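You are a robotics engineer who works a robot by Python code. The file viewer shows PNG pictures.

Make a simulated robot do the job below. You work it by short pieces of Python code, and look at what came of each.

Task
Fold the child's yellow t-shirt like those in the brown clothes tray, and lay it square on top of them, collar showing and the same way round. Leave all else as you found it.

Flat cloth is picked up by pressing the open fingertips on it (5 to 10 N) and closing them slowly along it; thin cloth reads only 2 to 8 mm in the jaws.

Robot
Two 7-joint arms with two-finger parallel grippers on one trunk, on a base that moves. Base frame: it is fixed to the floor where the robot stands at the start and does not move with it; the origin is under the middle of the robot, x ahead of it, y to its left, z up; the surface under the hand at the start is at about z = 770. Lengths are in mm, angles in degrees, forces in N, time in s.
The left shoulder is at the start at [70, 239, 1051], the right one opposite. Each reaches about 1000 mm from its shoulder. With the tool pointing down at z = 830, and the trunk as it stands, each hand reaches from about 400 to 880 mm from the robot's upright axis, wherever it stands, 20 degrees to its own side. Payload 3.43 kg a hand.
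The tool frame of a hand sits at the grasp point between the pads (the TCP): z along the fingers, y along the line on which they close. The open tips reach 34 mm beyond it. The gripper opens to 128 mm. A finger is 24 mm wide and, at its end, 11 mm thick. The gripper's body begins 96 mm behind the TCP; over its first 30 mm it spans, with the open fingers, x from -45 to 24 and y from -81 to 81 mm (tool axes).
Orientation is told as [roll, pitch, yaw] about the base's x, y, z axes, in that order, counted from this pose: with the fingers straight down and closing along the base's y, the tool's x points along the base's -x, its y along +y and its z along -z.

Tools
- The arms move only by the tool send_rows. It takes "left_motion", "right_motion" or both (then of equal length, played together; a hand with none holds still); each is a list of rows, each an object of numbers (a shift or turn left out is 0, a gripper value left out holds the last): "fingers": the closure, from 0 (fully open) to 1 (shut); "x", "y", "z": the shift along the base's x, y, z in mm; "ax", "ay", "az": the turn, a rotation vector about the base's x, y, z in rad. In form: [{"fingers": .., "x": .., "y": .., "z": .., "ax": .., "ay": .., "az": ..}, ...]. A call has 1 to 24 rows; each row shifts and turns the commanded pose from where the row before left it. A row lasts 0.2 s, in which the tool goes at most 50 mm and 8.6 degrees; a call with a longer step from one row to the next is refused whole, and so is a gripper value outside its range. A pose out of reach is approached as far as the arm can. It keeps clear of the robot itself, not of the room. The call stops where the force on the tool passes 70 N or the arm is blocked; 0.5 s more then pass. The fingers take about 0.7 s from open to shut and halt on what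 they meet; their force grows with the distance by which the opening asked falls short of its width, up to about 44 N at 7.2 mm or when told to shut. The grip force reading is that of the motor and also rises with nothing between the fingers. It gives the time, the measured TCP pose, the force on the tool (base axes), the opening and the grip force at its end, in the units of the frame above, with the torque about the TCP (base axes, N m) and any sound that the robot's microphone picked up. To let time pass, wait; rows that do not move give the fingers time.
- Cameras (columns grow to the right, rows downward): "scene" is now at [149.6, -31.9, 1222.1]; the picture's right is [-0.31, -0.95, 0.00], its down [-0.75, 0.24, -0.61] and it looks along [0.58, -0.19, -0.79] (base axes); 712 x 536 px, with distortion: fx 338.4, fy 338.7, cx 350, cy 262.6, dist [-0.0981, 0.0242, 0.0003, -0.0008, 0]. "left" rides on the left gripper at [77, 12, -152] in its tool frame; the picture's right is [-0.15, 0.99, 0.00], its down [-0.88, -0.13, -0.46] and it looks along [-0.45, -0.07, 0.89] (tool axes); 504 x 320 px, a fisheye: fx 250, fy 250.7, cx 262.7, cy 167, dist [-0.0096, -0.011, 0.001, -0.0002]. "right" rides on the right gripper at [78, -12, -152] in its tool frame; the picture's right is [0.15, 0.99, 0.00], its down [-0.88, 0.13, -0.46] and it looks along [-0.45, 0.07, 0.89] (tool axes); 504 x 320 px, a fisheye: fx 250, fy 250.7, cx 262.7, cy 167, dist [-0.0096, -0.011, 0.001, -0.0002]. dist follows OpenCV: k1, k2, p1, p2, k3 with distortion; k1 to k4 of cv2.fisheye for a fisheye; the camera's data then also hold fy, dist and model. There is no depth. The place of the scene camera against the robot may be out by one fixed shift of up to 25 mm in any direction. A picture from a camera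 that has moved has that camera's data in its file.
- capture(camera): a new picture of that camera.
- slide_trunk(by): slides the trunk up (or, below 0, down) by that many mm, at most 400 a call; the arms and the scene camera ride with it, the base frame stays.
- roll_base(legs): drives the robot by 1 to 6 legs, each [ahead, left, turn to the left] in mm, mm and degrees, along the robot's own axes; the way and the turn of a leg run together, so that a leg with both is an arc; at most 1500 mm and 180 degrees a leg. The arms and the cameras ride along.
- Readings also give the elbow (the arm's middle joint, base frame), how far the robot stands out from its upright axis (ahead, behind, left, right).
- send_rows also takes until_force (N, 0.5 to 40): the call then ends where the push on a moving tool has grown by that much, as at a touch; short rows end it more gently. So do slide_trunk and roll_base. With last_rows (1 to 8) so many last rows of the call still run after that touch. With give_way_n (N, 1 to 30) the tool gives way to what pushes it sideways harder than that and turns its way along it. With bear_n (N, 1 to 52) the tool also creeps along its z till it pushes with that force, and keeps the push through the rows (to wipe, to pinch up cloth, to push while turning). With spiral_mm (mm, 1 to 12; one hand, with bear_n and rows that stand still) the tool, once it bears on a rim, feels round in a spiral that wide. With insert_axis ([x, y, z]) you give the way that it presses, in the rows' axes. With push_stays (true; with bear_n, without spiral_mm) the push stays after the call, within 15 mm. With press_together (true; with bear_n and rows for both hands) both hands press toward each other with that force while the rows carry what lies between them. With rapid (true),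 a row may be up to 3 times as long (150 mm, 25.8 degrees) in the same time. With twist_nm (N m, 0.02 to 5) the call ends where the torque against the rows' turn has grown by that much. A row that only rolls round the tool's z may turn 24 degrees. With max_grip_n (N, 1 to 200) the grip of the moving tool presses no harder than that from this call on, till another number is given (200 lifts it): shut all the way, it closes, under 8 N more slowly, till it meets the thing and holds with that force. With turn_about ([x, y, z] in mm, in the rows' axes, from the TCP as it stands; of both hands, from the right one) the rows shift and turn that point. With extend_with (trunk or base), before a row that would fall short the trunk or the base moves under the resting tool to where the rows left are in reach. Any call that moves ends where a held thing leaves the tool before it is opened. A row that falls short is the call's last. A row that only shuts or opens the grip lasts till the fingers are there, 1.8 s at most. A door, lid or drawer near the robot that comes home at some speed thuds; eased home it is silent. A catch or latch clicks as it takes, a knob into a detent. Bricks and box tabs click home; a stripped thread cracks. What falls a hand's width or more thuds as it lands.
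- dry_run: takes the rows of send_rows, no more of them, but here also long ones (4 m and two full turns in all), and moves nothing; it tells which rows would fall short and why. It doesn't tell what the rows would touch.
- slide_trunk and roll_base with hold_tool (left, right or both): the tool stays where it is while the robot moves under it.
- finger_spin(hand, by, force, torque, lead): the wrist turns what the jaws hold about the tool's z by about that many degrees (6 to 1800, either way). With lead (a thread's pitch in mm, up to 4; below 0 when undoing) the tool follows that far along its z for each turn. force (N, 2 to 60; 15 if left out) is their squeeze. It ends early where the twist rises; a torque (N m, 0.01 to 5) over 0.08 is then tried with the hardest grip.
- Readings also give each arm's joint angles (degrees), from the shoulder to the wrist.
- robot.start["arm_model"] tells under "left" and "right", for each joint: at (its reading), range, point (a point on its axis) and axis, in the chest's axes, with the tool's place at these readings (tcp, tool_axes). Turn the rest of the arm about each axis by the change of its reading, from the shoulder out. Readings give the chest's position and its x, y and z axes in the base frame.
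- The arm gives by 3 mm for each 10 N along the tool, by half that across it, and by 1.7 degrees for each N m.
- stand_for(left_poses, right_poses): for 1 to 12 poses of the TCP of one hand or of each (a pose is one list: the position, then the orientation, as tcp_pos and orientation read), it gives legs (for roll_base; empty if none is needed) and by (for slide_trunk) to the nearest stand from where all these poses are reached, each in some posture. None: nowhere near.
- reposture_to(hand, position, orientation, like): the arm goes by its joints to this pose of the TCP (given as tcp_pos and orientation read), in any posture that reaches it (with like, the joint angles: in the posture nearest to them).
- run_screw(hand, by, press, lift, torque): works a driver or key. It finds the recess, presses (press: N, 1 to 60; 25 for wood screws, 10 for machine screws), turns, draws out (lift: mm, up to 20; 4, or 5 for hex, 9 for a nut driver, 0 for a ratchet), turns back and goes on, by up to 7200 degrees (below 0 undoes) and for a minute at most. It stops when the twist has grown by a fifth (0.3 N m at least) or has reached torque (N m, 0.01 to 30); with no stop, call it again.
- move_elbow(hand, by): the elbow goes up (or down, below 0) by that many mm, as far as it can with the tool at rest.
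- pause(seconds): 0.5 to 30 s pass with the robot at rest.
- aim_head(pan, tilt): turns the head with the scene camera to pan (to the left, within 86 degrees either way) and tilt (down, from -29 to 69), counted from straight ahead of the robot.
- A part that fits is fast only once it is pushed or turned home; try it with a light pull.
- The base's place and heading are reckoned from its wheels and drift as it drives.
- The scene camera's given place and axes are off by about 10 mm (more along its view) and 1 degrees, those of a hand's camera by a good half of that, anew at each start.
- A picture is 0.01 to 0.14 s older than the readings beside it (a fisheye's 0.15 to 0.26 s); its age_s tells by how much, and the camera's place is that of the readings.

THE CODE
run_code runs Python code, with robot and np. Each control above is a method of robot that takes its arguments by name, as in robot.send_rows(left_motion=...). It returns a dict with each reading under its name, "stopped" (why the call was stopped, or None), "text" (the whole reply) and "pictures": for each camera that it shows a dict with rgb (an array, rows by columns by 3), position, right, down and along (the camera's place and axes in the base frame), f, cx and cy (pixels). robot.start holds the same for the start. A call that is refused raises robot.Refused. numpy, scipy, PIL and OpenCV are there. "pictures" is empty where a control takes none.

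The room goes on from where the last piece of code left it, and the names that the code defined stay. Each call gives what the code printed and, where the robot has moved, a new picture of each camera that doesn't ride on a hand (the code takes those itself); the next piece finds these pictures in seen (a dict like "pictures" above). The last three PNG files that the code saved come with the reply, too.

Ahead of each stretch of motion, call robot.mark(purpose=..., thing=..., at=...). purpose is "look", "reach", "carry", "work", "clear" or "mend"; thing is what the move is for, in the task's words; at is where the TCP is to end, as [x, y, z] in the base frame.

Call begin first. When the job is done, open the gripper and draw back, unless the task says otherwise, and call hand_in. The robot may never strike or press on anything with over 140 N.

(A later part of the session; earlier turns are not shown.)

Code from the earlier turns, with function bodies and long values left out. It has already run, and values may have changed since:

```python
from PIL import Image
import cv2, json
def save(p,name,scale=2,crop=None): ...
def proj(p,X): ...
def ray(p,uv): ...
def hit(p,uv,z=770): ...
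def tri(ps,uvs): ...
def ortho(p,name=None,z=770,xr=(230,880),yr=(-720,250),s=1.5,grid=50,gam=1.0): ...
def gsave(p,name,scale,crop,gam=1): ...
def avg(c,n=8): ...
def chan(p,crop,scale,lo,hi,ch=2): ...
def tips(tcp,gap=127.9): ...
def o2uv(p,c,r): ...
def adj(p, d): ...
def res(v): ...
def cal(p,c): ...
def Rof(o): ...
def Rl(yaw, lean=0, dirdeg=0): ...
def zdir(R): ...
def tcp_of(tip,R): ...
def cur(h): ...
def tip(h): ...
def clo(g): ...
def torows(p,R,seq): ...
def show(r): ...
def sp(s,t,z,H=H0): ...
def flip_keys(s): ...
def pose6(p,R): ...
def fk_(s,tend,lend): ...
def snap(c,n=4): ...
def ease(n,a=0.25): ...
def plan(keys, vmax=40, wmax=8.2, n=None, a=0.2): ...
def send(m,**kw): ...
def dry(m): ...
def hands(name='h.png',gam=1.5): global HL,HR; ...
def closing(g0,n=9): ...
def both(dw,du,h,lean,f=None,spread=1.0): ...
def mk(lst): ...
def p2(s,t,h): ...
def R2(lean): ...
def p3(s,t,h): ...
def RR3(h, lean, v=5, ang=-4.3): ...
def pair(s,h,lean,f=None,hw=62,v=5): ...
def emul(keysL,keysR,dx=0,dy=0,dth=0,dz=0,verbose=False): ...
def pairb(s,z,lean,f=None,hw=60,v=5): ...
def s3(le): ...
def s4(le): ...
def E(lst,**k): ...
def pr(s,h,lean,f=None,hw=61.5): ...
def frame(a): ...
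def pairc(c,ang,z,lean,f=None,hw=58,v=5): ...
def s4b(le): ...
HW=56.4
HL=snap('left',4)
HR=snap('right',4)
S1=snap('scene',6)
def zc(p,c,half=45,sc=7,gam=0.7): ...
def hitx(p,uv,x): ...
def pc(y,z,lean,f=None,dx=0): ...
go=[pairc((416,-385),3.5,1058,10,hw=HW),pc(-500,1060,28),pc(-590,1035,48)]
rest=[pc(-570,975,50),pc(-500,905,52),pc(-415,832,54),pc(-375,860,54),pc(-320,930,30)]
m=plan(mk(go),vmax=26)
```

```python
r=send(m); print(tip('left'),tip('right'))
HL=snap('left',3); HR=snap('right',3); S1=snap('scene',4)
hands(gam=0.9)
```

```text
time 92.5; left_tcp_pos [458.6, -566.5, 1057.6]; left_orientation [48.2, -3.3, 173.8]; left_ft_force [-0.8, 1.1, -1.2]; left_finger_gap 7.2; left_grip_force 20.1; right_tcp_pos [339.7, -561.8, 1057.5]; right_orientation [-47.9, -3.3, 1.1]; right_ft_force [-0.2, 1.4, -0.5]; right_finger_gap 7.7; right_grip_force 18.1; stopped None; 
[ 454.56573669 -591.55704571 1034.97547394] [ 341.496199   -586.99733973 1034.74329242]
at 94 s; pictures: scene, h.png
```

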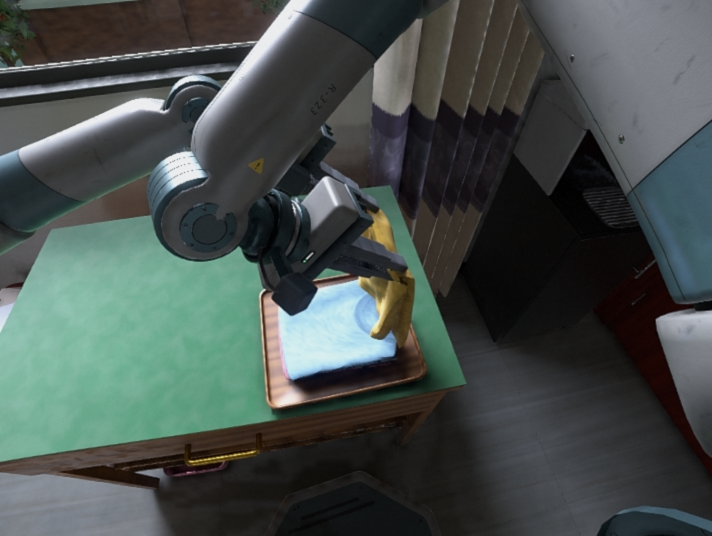

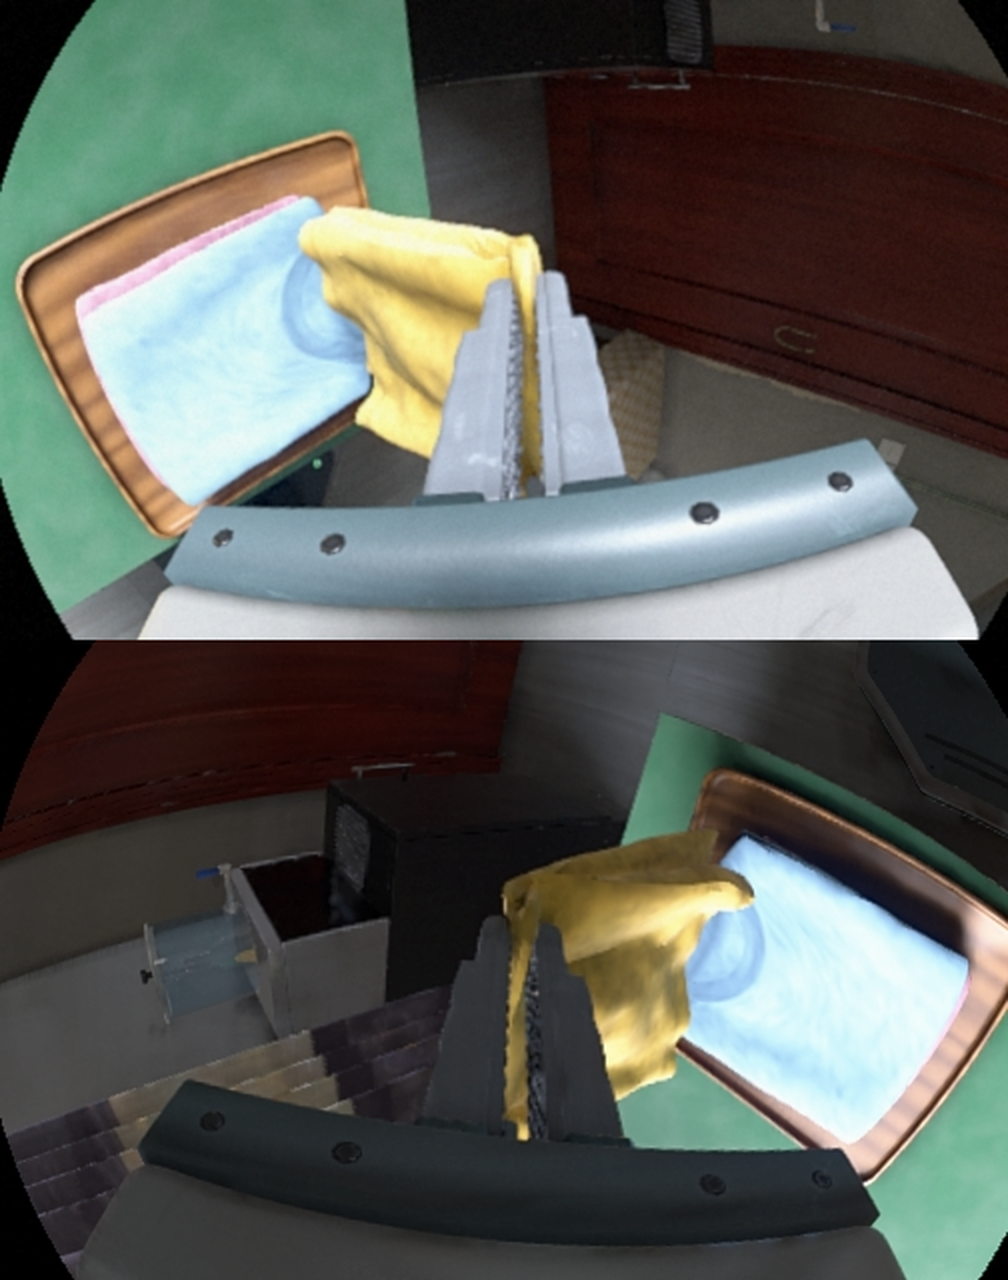

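```python
Image.fromarray(np.hstack([zc(S1,(385,305),half=50,sc=5),zc(HR,(335,160),half=75,sc=500/150),zc(HL,(190,165),half=75,sc=500/150,gam=1.5)])).resize((1800,600)).save('a.png')
print('hem near',tri([HL,HR],[(178.5,210),(376,129)]),tri([S1,HR],[(372,334),(376,129)]))
print('hem far',tri([HL,HR],[(150,117.5),(336,217.5)]))
print('hem mid',tri([HL,HR],[(184,177),(344,165)]))
print('shoulder near',tri([S1,HR],[(401,349),(357.5,95)]))
```

```text
hem near (array([ 333.7373599 , -555.83913157,  871.95629805]), [0.18178002806167812, 0.18178002806171586]) (array([ 338.31443376, -561.4759781 ,  854.23620531]), [0.6812232179012571, 0.6812232179012152])
hem far (array([ 477.36219518, -566.91270346,  881.09490812]), [0.8392522621912144, 0.839252262191123])
hem mid (array([ 388.55696672, -575.84295009,  893.60396608]), [0.498449596297288, 0.4984495962971067])
shoulder near (array([ 305.8469553 , -606.89461076,  834.80302711]), [3.415148534320848, 3.4151485343207746])
at 94 s; pictures: a.png
```

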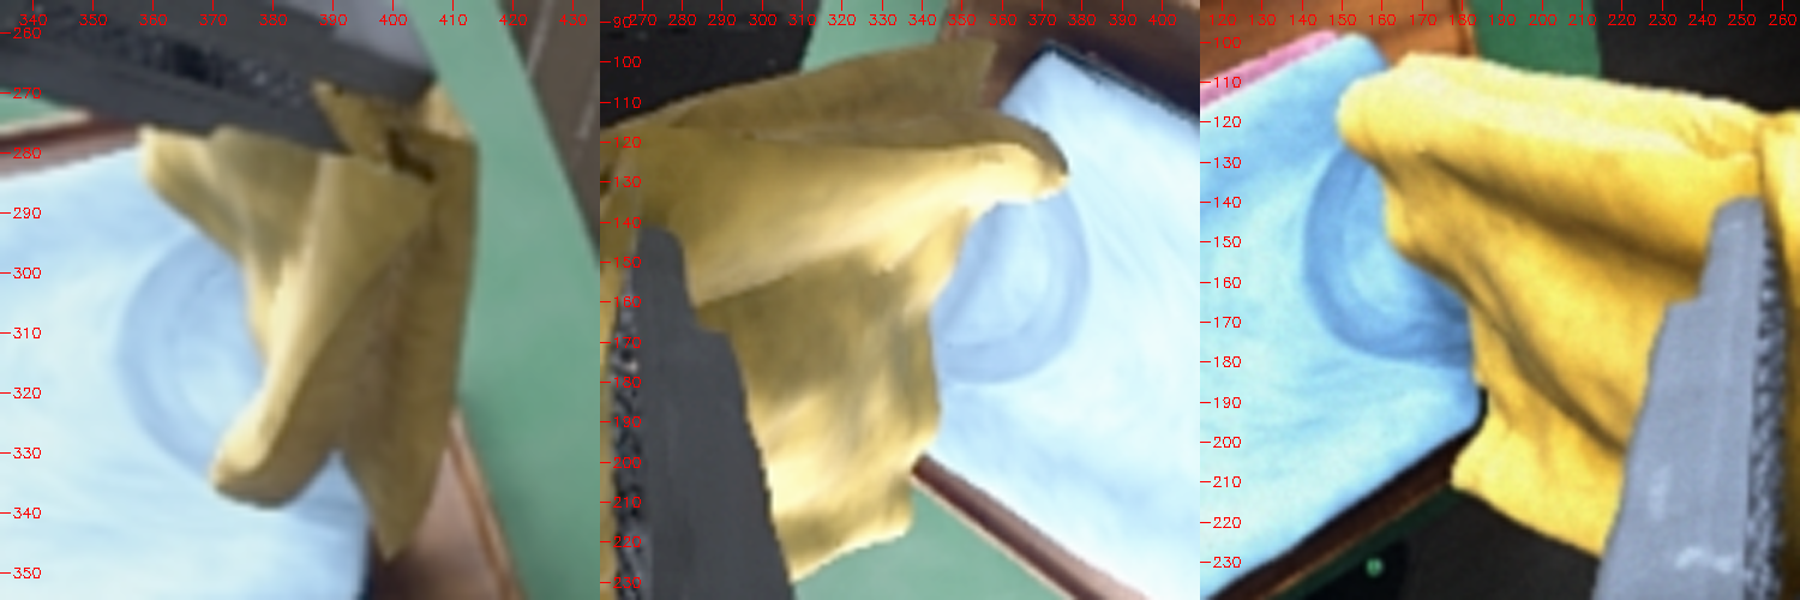

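```python
m=plan(mk([pc(-640,1026,48,dx=2),pc(-664,1005,48,dx=2),pc(-645,986,48,dx=2),pc(-600,967,48,dx=2)]),vmax=13); t=dry(m)
if 'every row' in t:
    r=send(m); print(tip('left'),tip('right'))
    hands(gam=0.9); S1=snap('scene',4); gsave(S1,'a.png',7,(300,240,470,400),0.8)
```

```text
15 rows: every row is in reach
time 97.3; left_tcp_pos [459.1, -578.3, 989.3]; left_orientation [48.2, -3.3, 173.8]; left_ft_force [-0.7, -0.1, -1.6]; left_finger_gap 7.2; left_grip_force 20.4; right_tcp_pos [340.4, -571.5, 988.8]; right_orientation [-48.3, -3.1, 1.2]; right_ft_force [-0.2, 1.8, -0.7]; right_finger_gap 7.7; right_grip_force 17.4; stopped None; 
[ 455.06573669 -603.35704571  966.67547394] [ 342.1545152  -596.85451507  966.21526529]
at 97 s; pictures: scene, h.png, a.png
```

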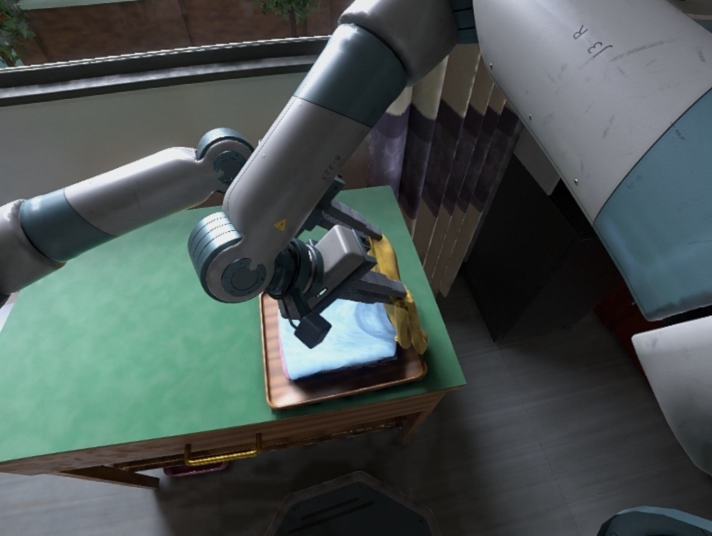

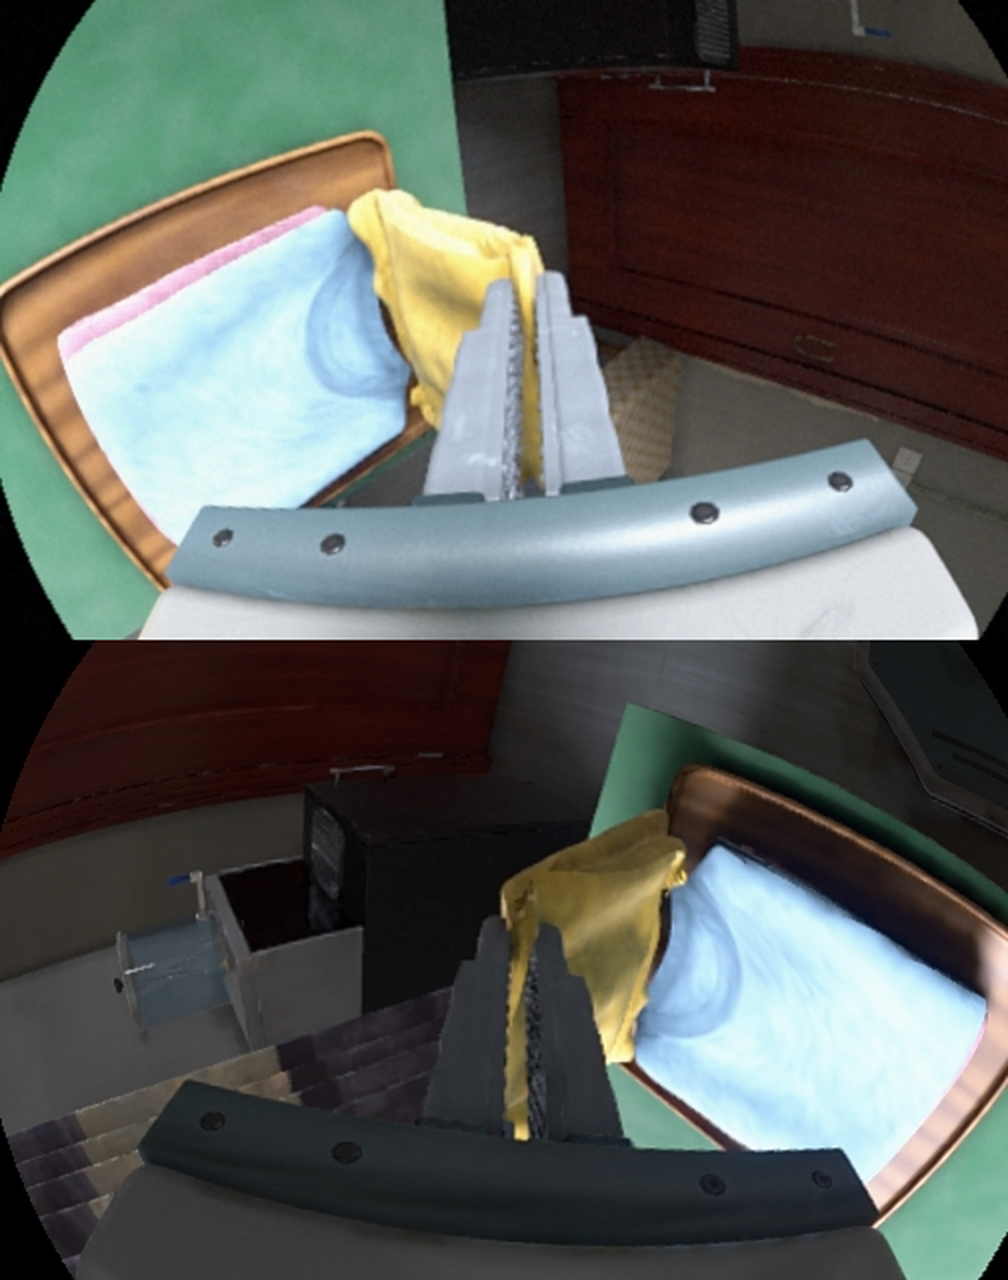

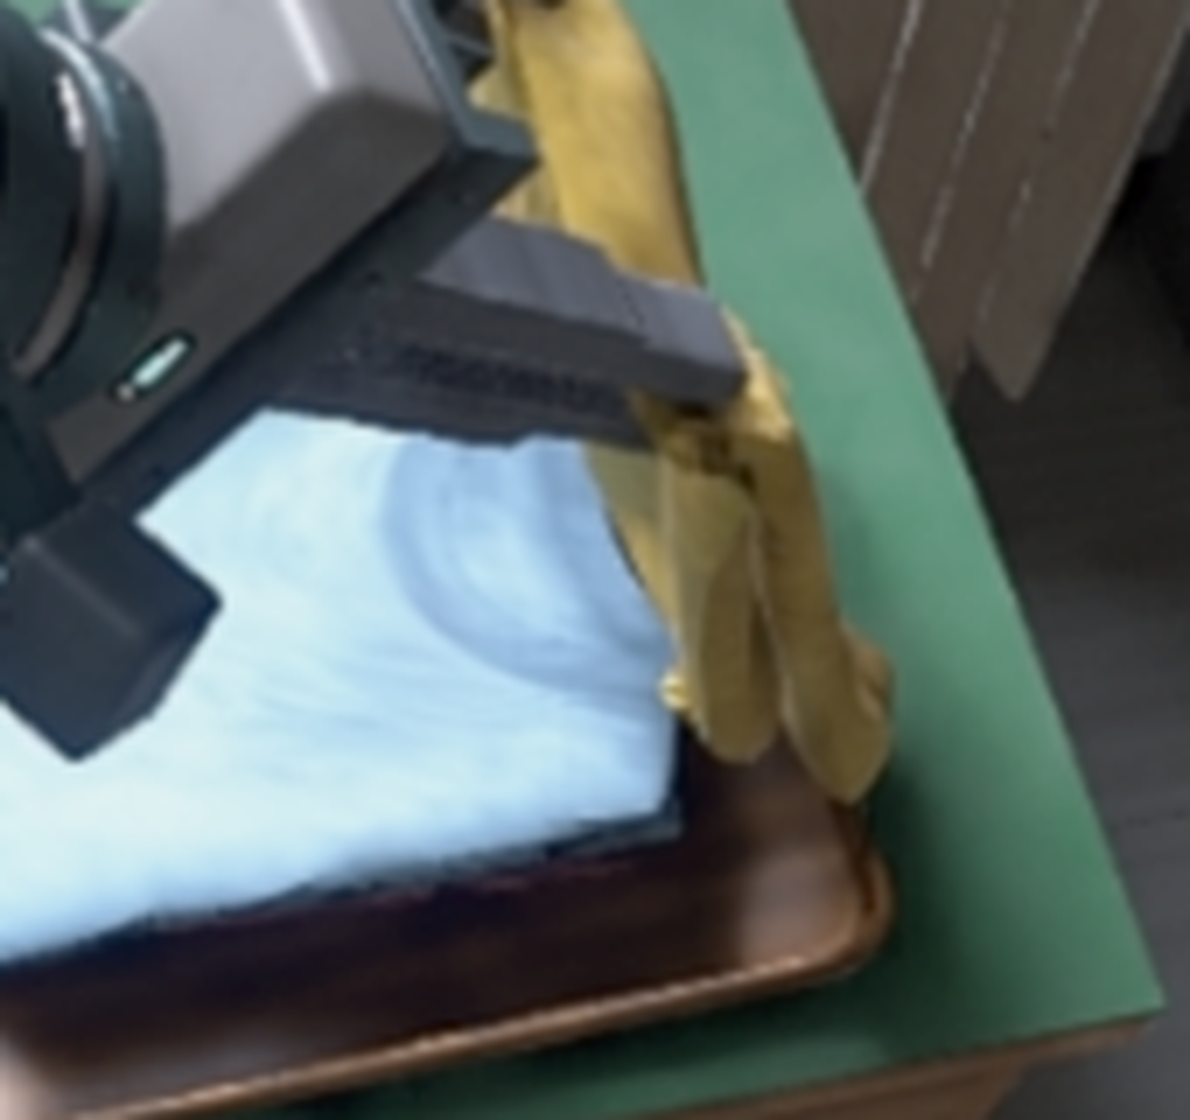

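```python
print(tri([HL,HR],[(205.5,197.5),(343,119)]))
m=plan(mk([pc(-570,965,48,dx=2),pc(-535,950,49,dx=2),pc(-500,922,50,dx=2)]),vmax=13); t=dry(m)
if 'every row' in t:
    r=send(m); print(tip('left'),tip('right'))
    hands(gam=0.9); S1=snap('scene',4); gsave(S1,'a.png',7,(280,250,450,410),0.8)
```

```text
(array([ 334.58428905, -608.12823175,  819.2040508 ]), [0.4649486382372139, 0.4649486382372211])
10 rows: every row is in reach
time 100.7; left_tcp_pos [464.5, -475.8, 943.7]; left_orientation [49.8, -3.4, 173.4]; left_ft_force [-0.8, -0.1, -0.9]; left_finger_gap 7.2; left_grip_force 20.4; right_tcp_pos [345.9, -471.5, 944.5]; right_orientation [-50.0, -3.6, 1.1]; right_ft_force [-0.7, 1.3, -0.1]; right_finger_gap 7.7; right_grip_force 17.6; stopped None; 
[ 460.22230343 -501.44736985  921.79306658] [ 347.77202722 -497.51436706  922.68834668]
at 101 s; pictures: scene, h.png, a.png
```

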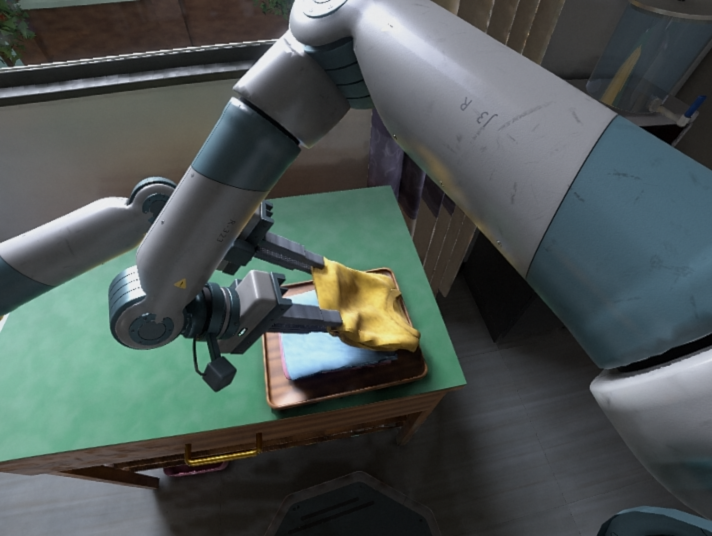

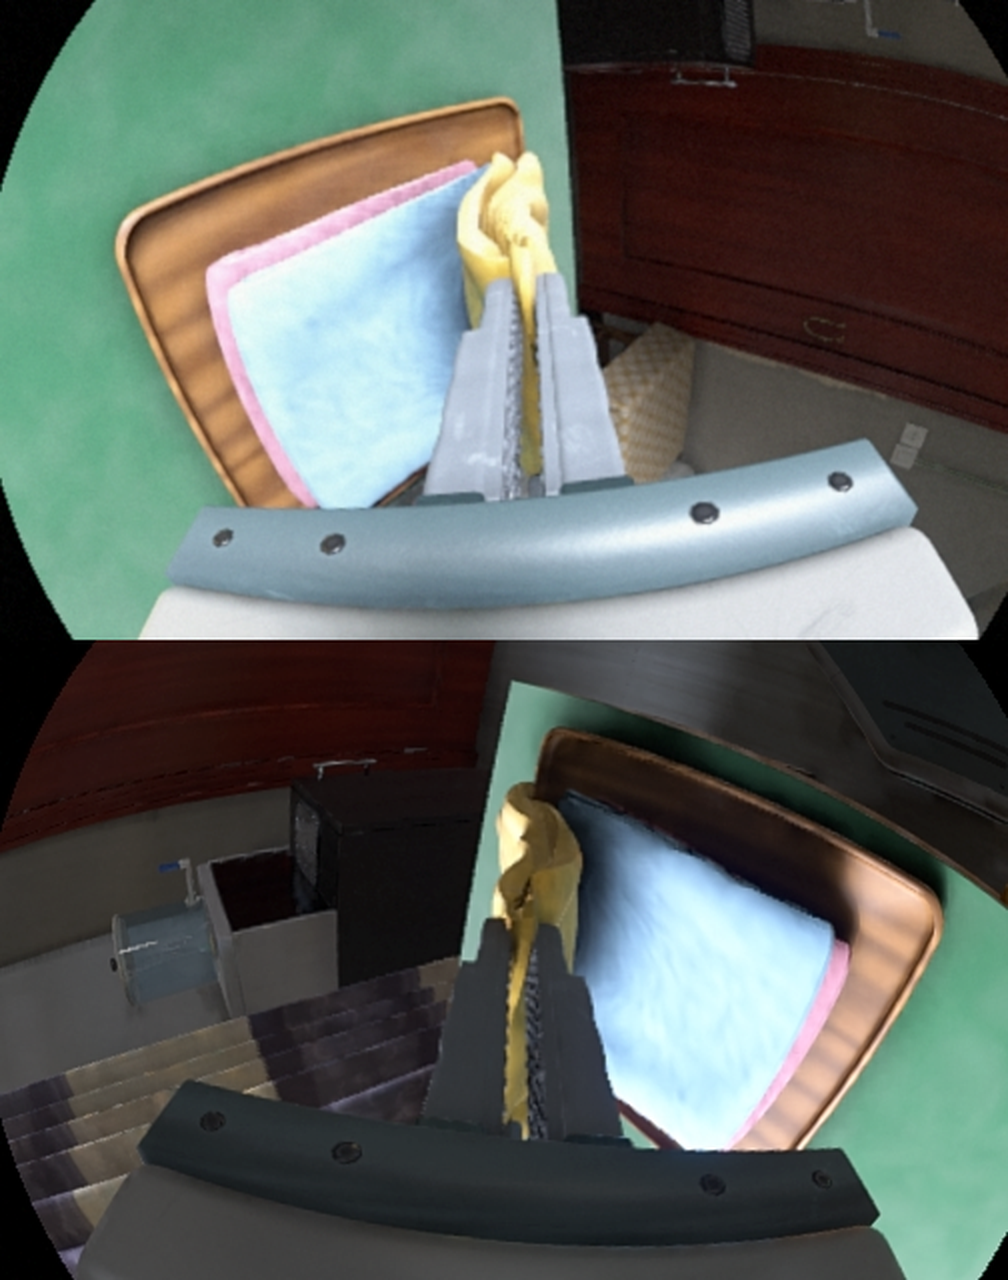

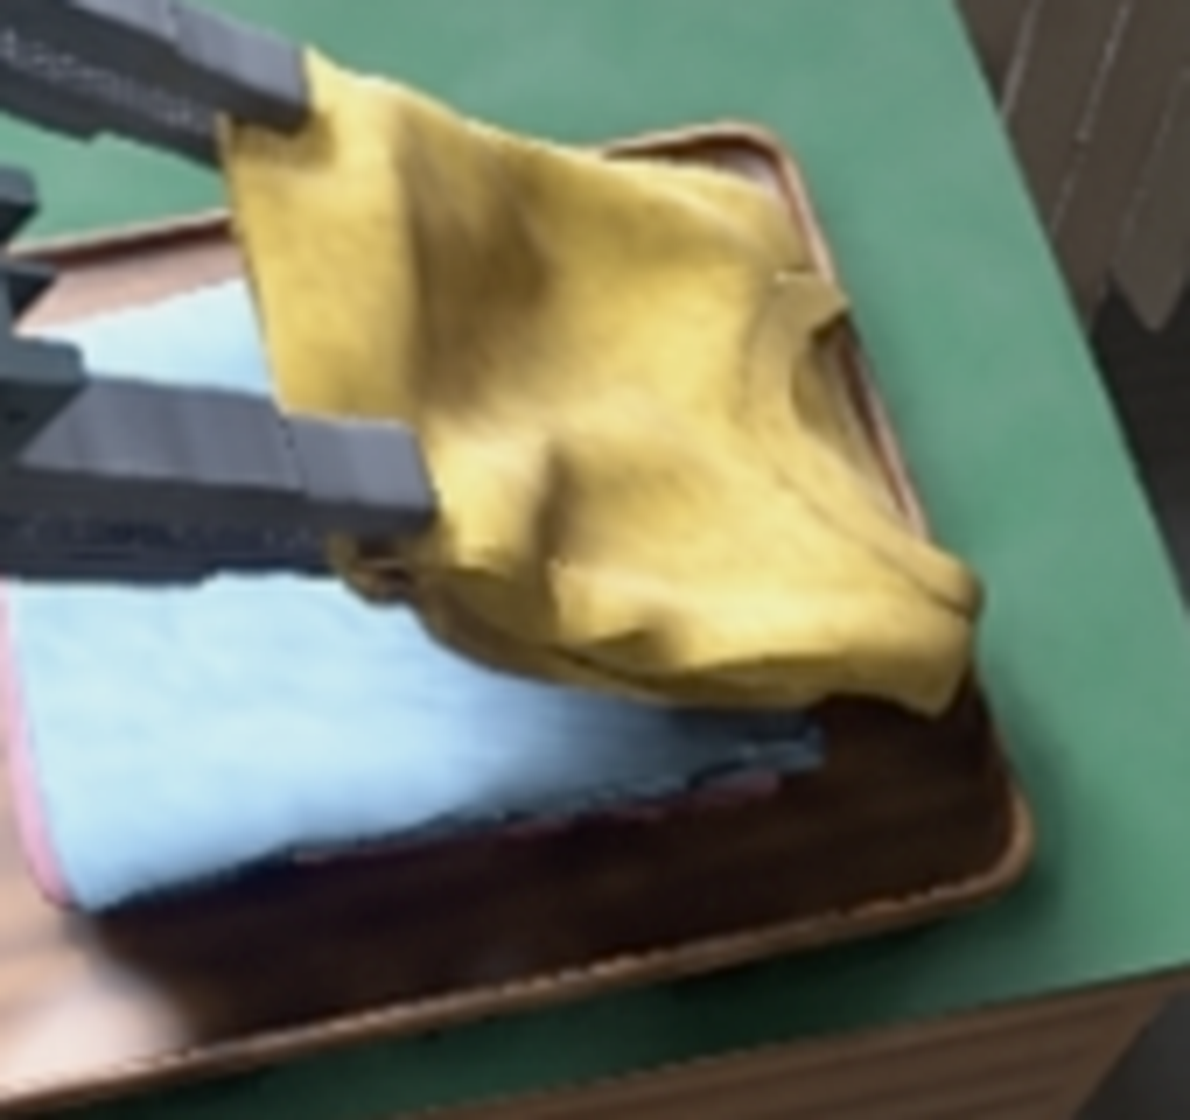

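```python
m=plan(mk([pc(-458,885,52,dx=2),pc(-432,855,53,dx=2),pc(-418,836,54,dx=2)]),vmax=14); t=dry(m)
if 'every row' in t:
    r=send(m); print(tip('left'),tip('right'))
    hands(gam=1.0); S1=snap('scene',5)
    kw=dict(z=830,xr=(260,560),yr=(-690,-330),s=2)
    Image.fromarray(np.vstack([np.hstack([ortho(HL,None,**kw),ortho(HR,None,**kw)]),np.hstack([ortho(S1,None,**kw),ortho(S1,None,**dict(kw,z=808))])])).save('a.png')
    gsave(S1,'b.png',7,(260,250,440,410),0.8)
```

```text
9 rows: every row is in reach
time 103.2; left_tcp_pos [466.6, -393.1, 855.8]; left_orientation [54.3, -2.8, 173.1]; left_ft_force [-1.0, -0.7, -1.3]; left_finger_gap 7.2; left_grip_force 19.8; right_tcp_pos [347.9, -388.1, 855.7]; right_orientation [-54.3, -2.6, 1.4]; right_ft_force [-0.1, 1.1, 0.0]; right_finger_gap 7.7; right_grip_force 17.1; stopped None; 
[ 462.32074152 -420.39442753  835.98328553] [ 349.47434418 -415.68060835  835.88002312]
at 103 s; pictures: scene, h.png, a.png, b.png
```

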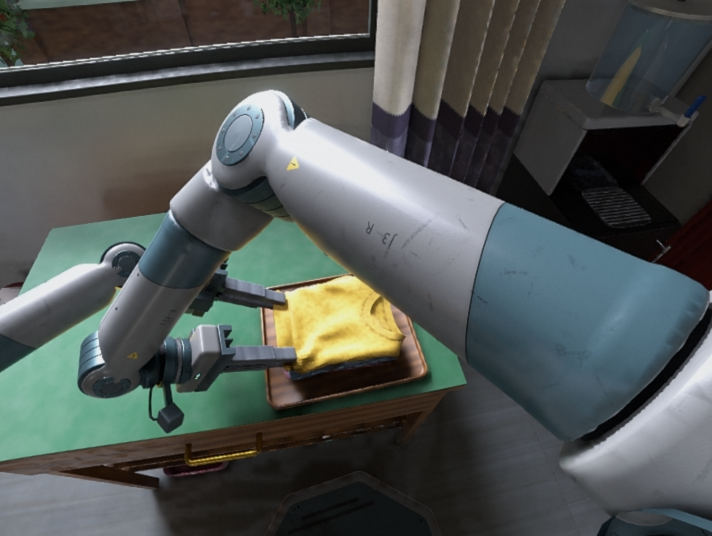

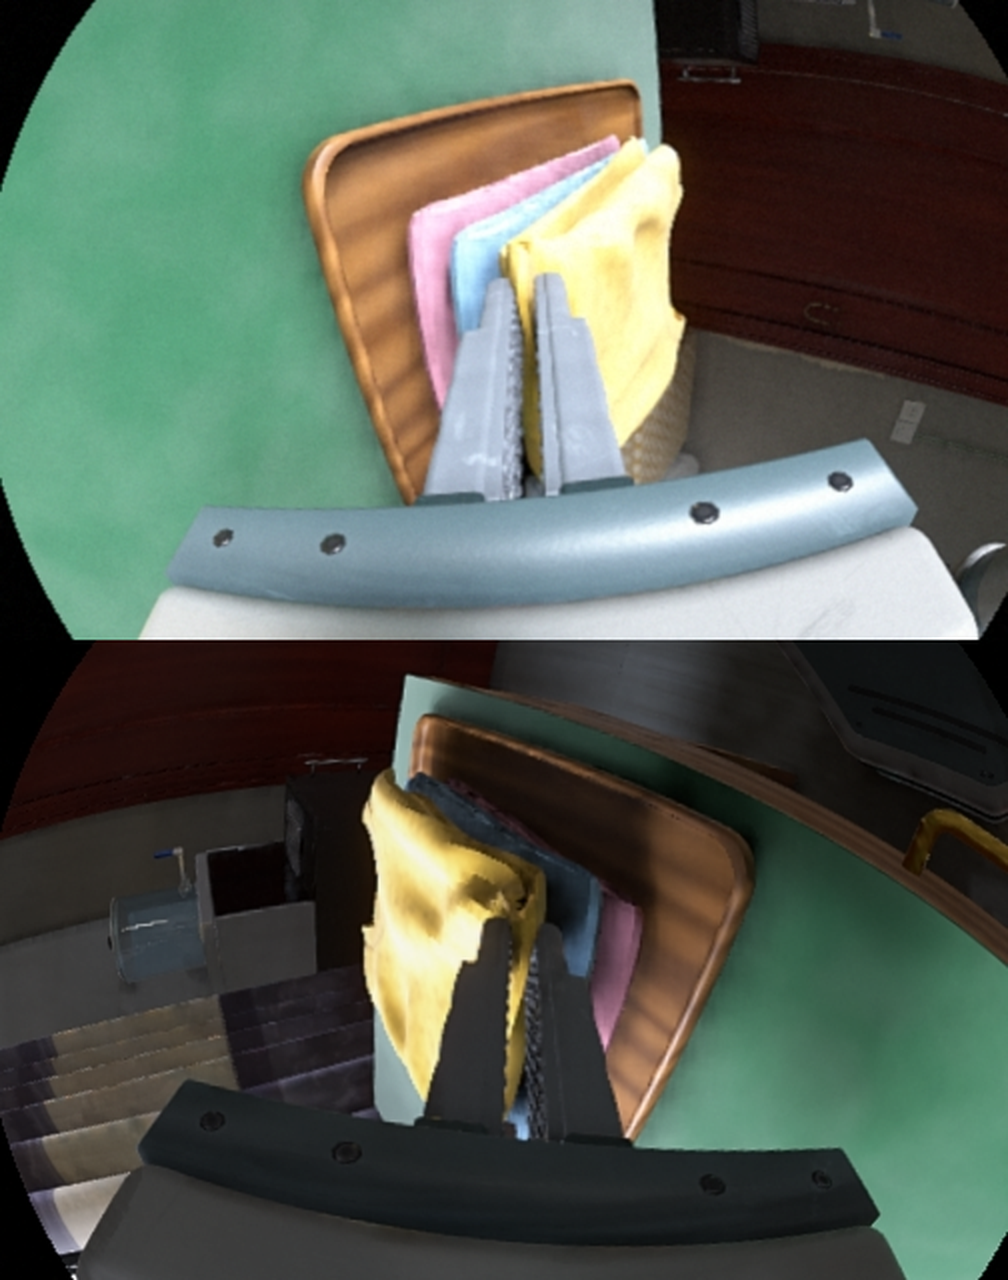

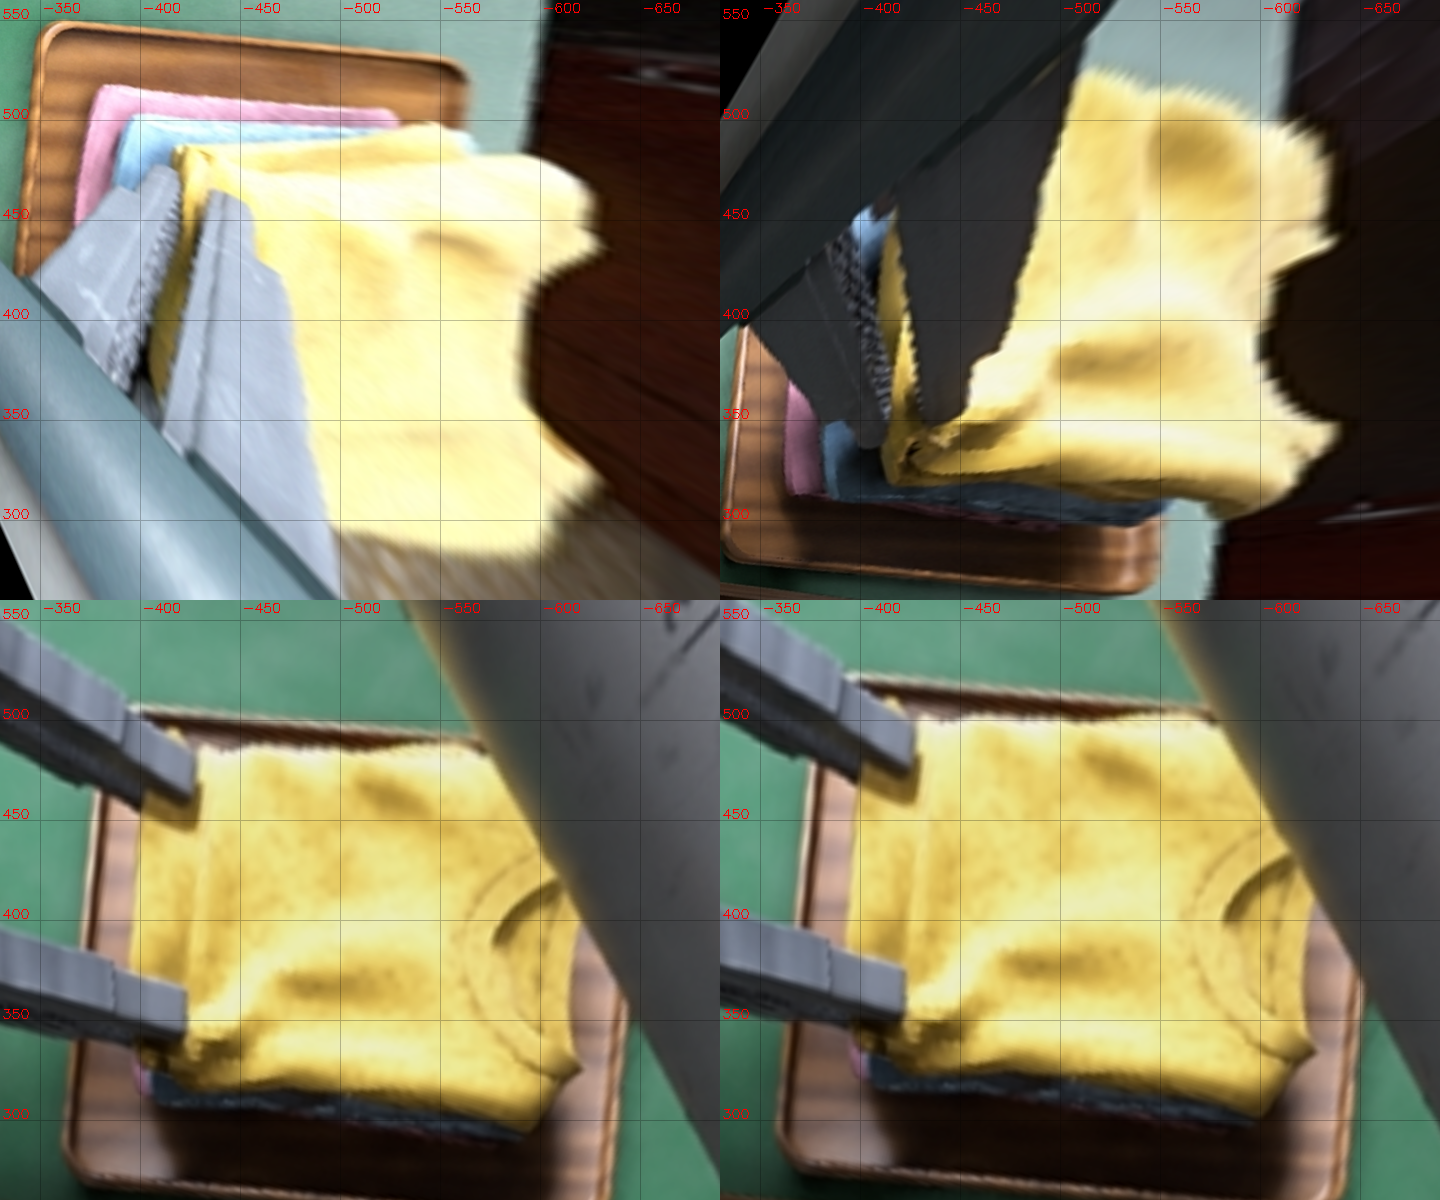

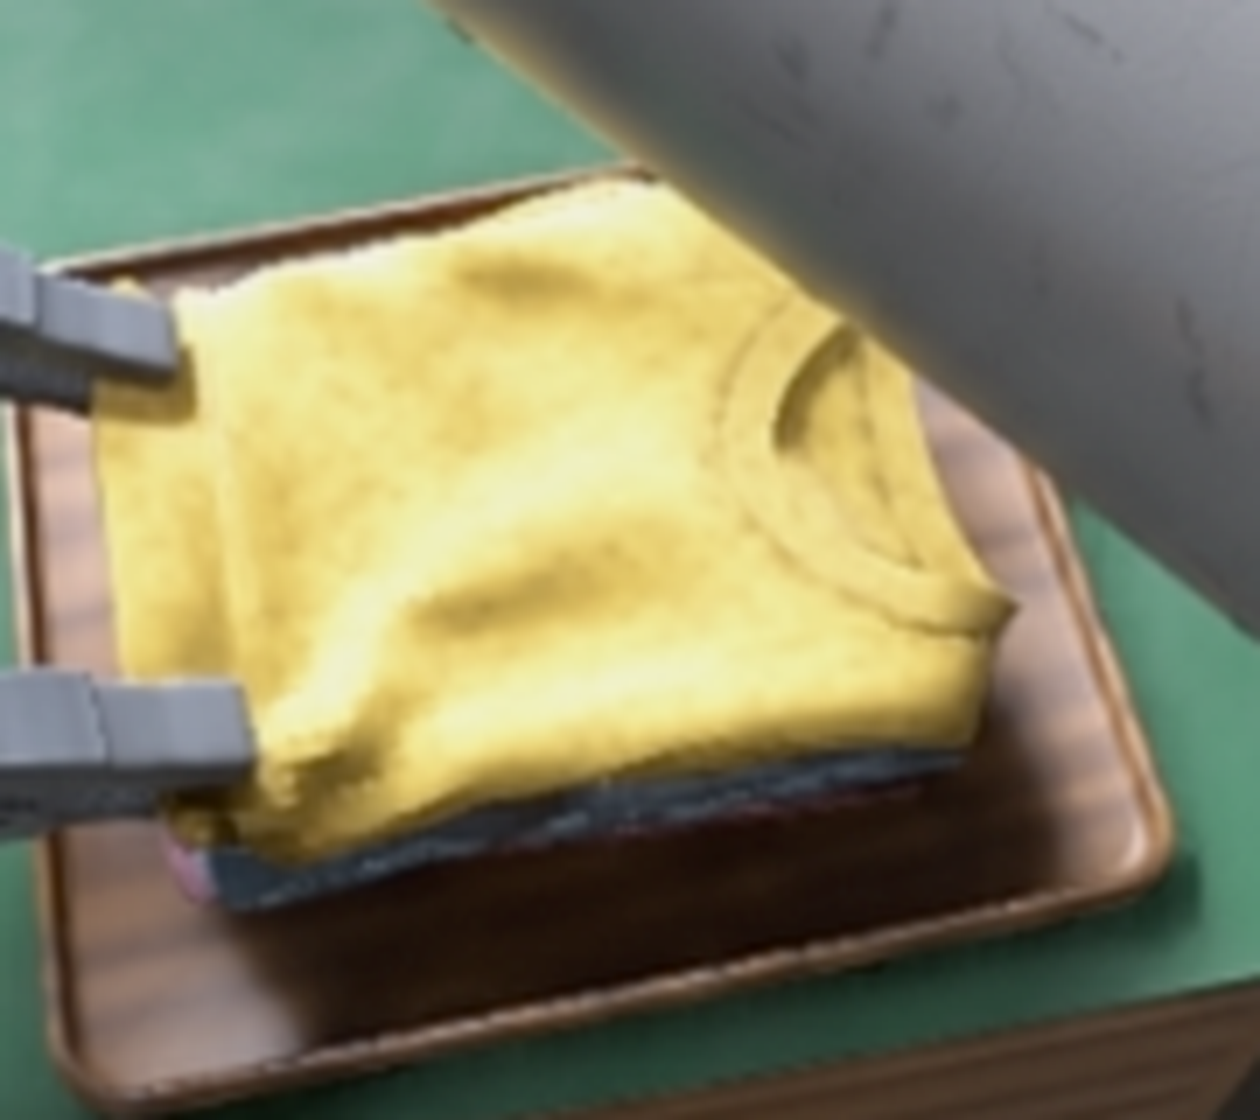

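```python
robot.mark(purpose="clear",thing="folded yellow t-shirt on the stack",at=[470,-290,950])
m=plan(mk([pc(-418,833,54,clo(21),dx=2),pc(-402,836,54,clo(23),dx=2),pc(-376,848,53,None,dx=2)]),vmax=9)
for k in m: print([round(r.get('fingers',-1),2) for r in m[k]])
m0={k:[dict(z=-2,fingers=clo(15)),dict(z=-1,fingers=clo(22))] for k in m}
m1=plan(mk([pc(-402,839,54,None,dx=2),pc(-372,852,53,None,dx=2),pc(-330,905,42,None,dx=4)]),vmax=17)
m={k:m0[k]+m1[k] for k in m1}
t=dry(m1)
if 'every row' in t:
    r=send(m); print(tip('left'),tip('right'))
    hands(gam=1.0); S1=snap('scene',5); gsave(S1,'b.png',7,(260,250,440,410),0.8)
```

```text
[0.83, 0.82, 0.82, 0.82, 0.82, 0.82]
[0.83, 0.82, 0.82, 0.82, 0.82, 0.82]
8 rows: every row is in reach
time 105.6; left_tcp_pos [472.6, -309.8, 927.3]; left_orientation [42.1, -3.7, 174.2]; left_ft_force [-0.3, 0.0, -1.2]; left_finger_gap 22.1; left_grip_force 0.1; right_tcp_pos [353.9, -304.4, 926.7]; right_orientation [-42.1, -3.8, 0.7]; right_ft_force [-0.2, 1.6, -0.6]; right_finger_gap 21.6; right_grip_force 0.1; stopped None; 
[ 468.6768377  -332.31329691  902.12540448] [ 355.85025923 -327.17237824  901.52828416]
at 106 s; pictures: scene, h.png, b.png
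```

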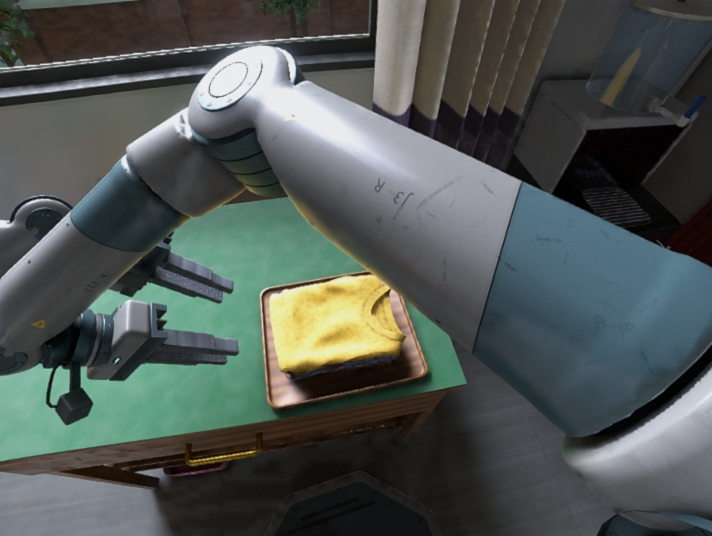

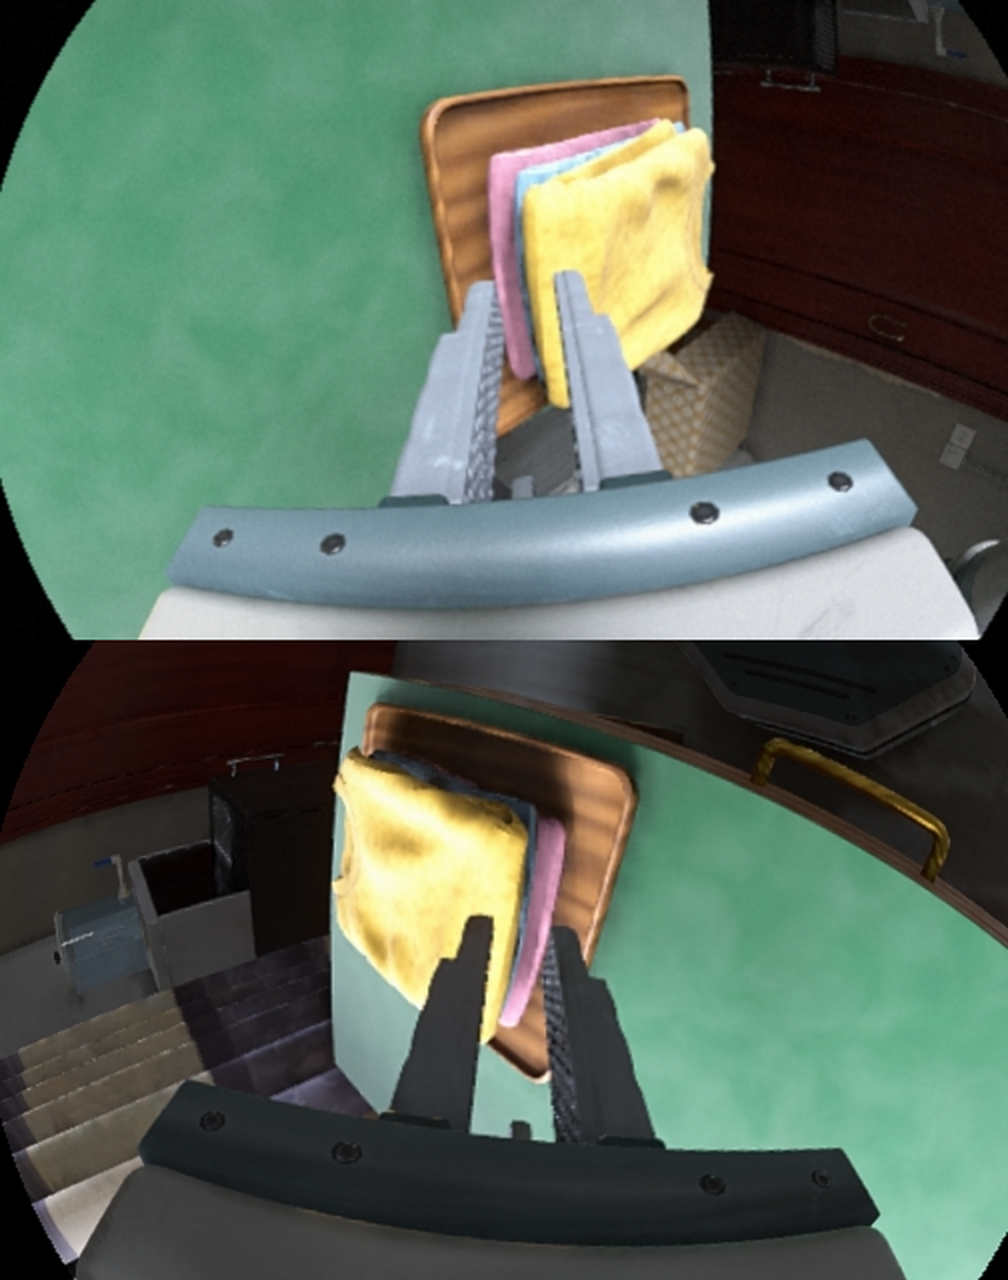

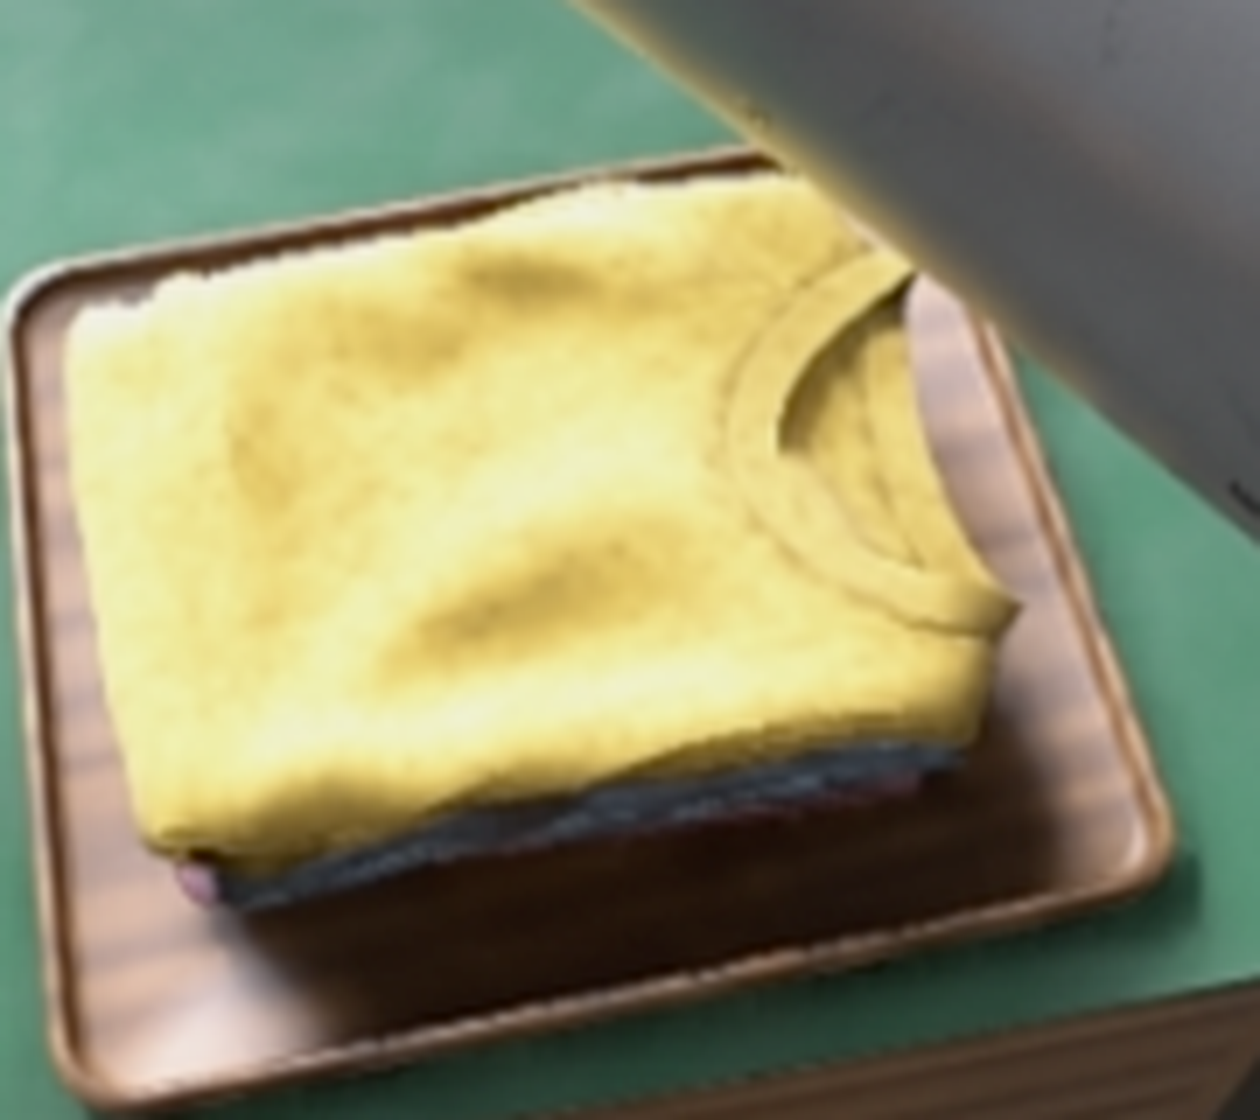

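```python
HL=snap('left',5); HR=snap('right',5); S1=snap('scene',6)
kw=dict(z=828,xr=(260,560),yr=(-690,-330),s=2,gam=1.3)
a=ortho(S1,None,**kw)
blue=np.array([(318,-408),(307,-597),(346,-621),(395,-610),(445,-627),(488,-610),(492,-415),(400,-403)],float)
def ov(im):
    pts=np.stack([(-330-blue[:,1])*2,(560-blue[:,0])*2],1).astype(np.int32); cv2.polylines(im,[pts],True,(0,0,255),1); return im
Image.fromarray(np.vstack([np.hstack([ov(ortho(HL,None,**kw)),ov(ortho(HR,None,**kw))]),np.hstack([ov(a),ov(ortho(S1,None,**dict(kw,z=815)))])])).save('a.png')
gsave(HL,'b.png',7,(225,45,375,215),2.0); gsave(HR,'c.png',7,(155,40,305,215),0.8)
```

```text
at 106 s; pictures: a.png, b.png, c.png
```

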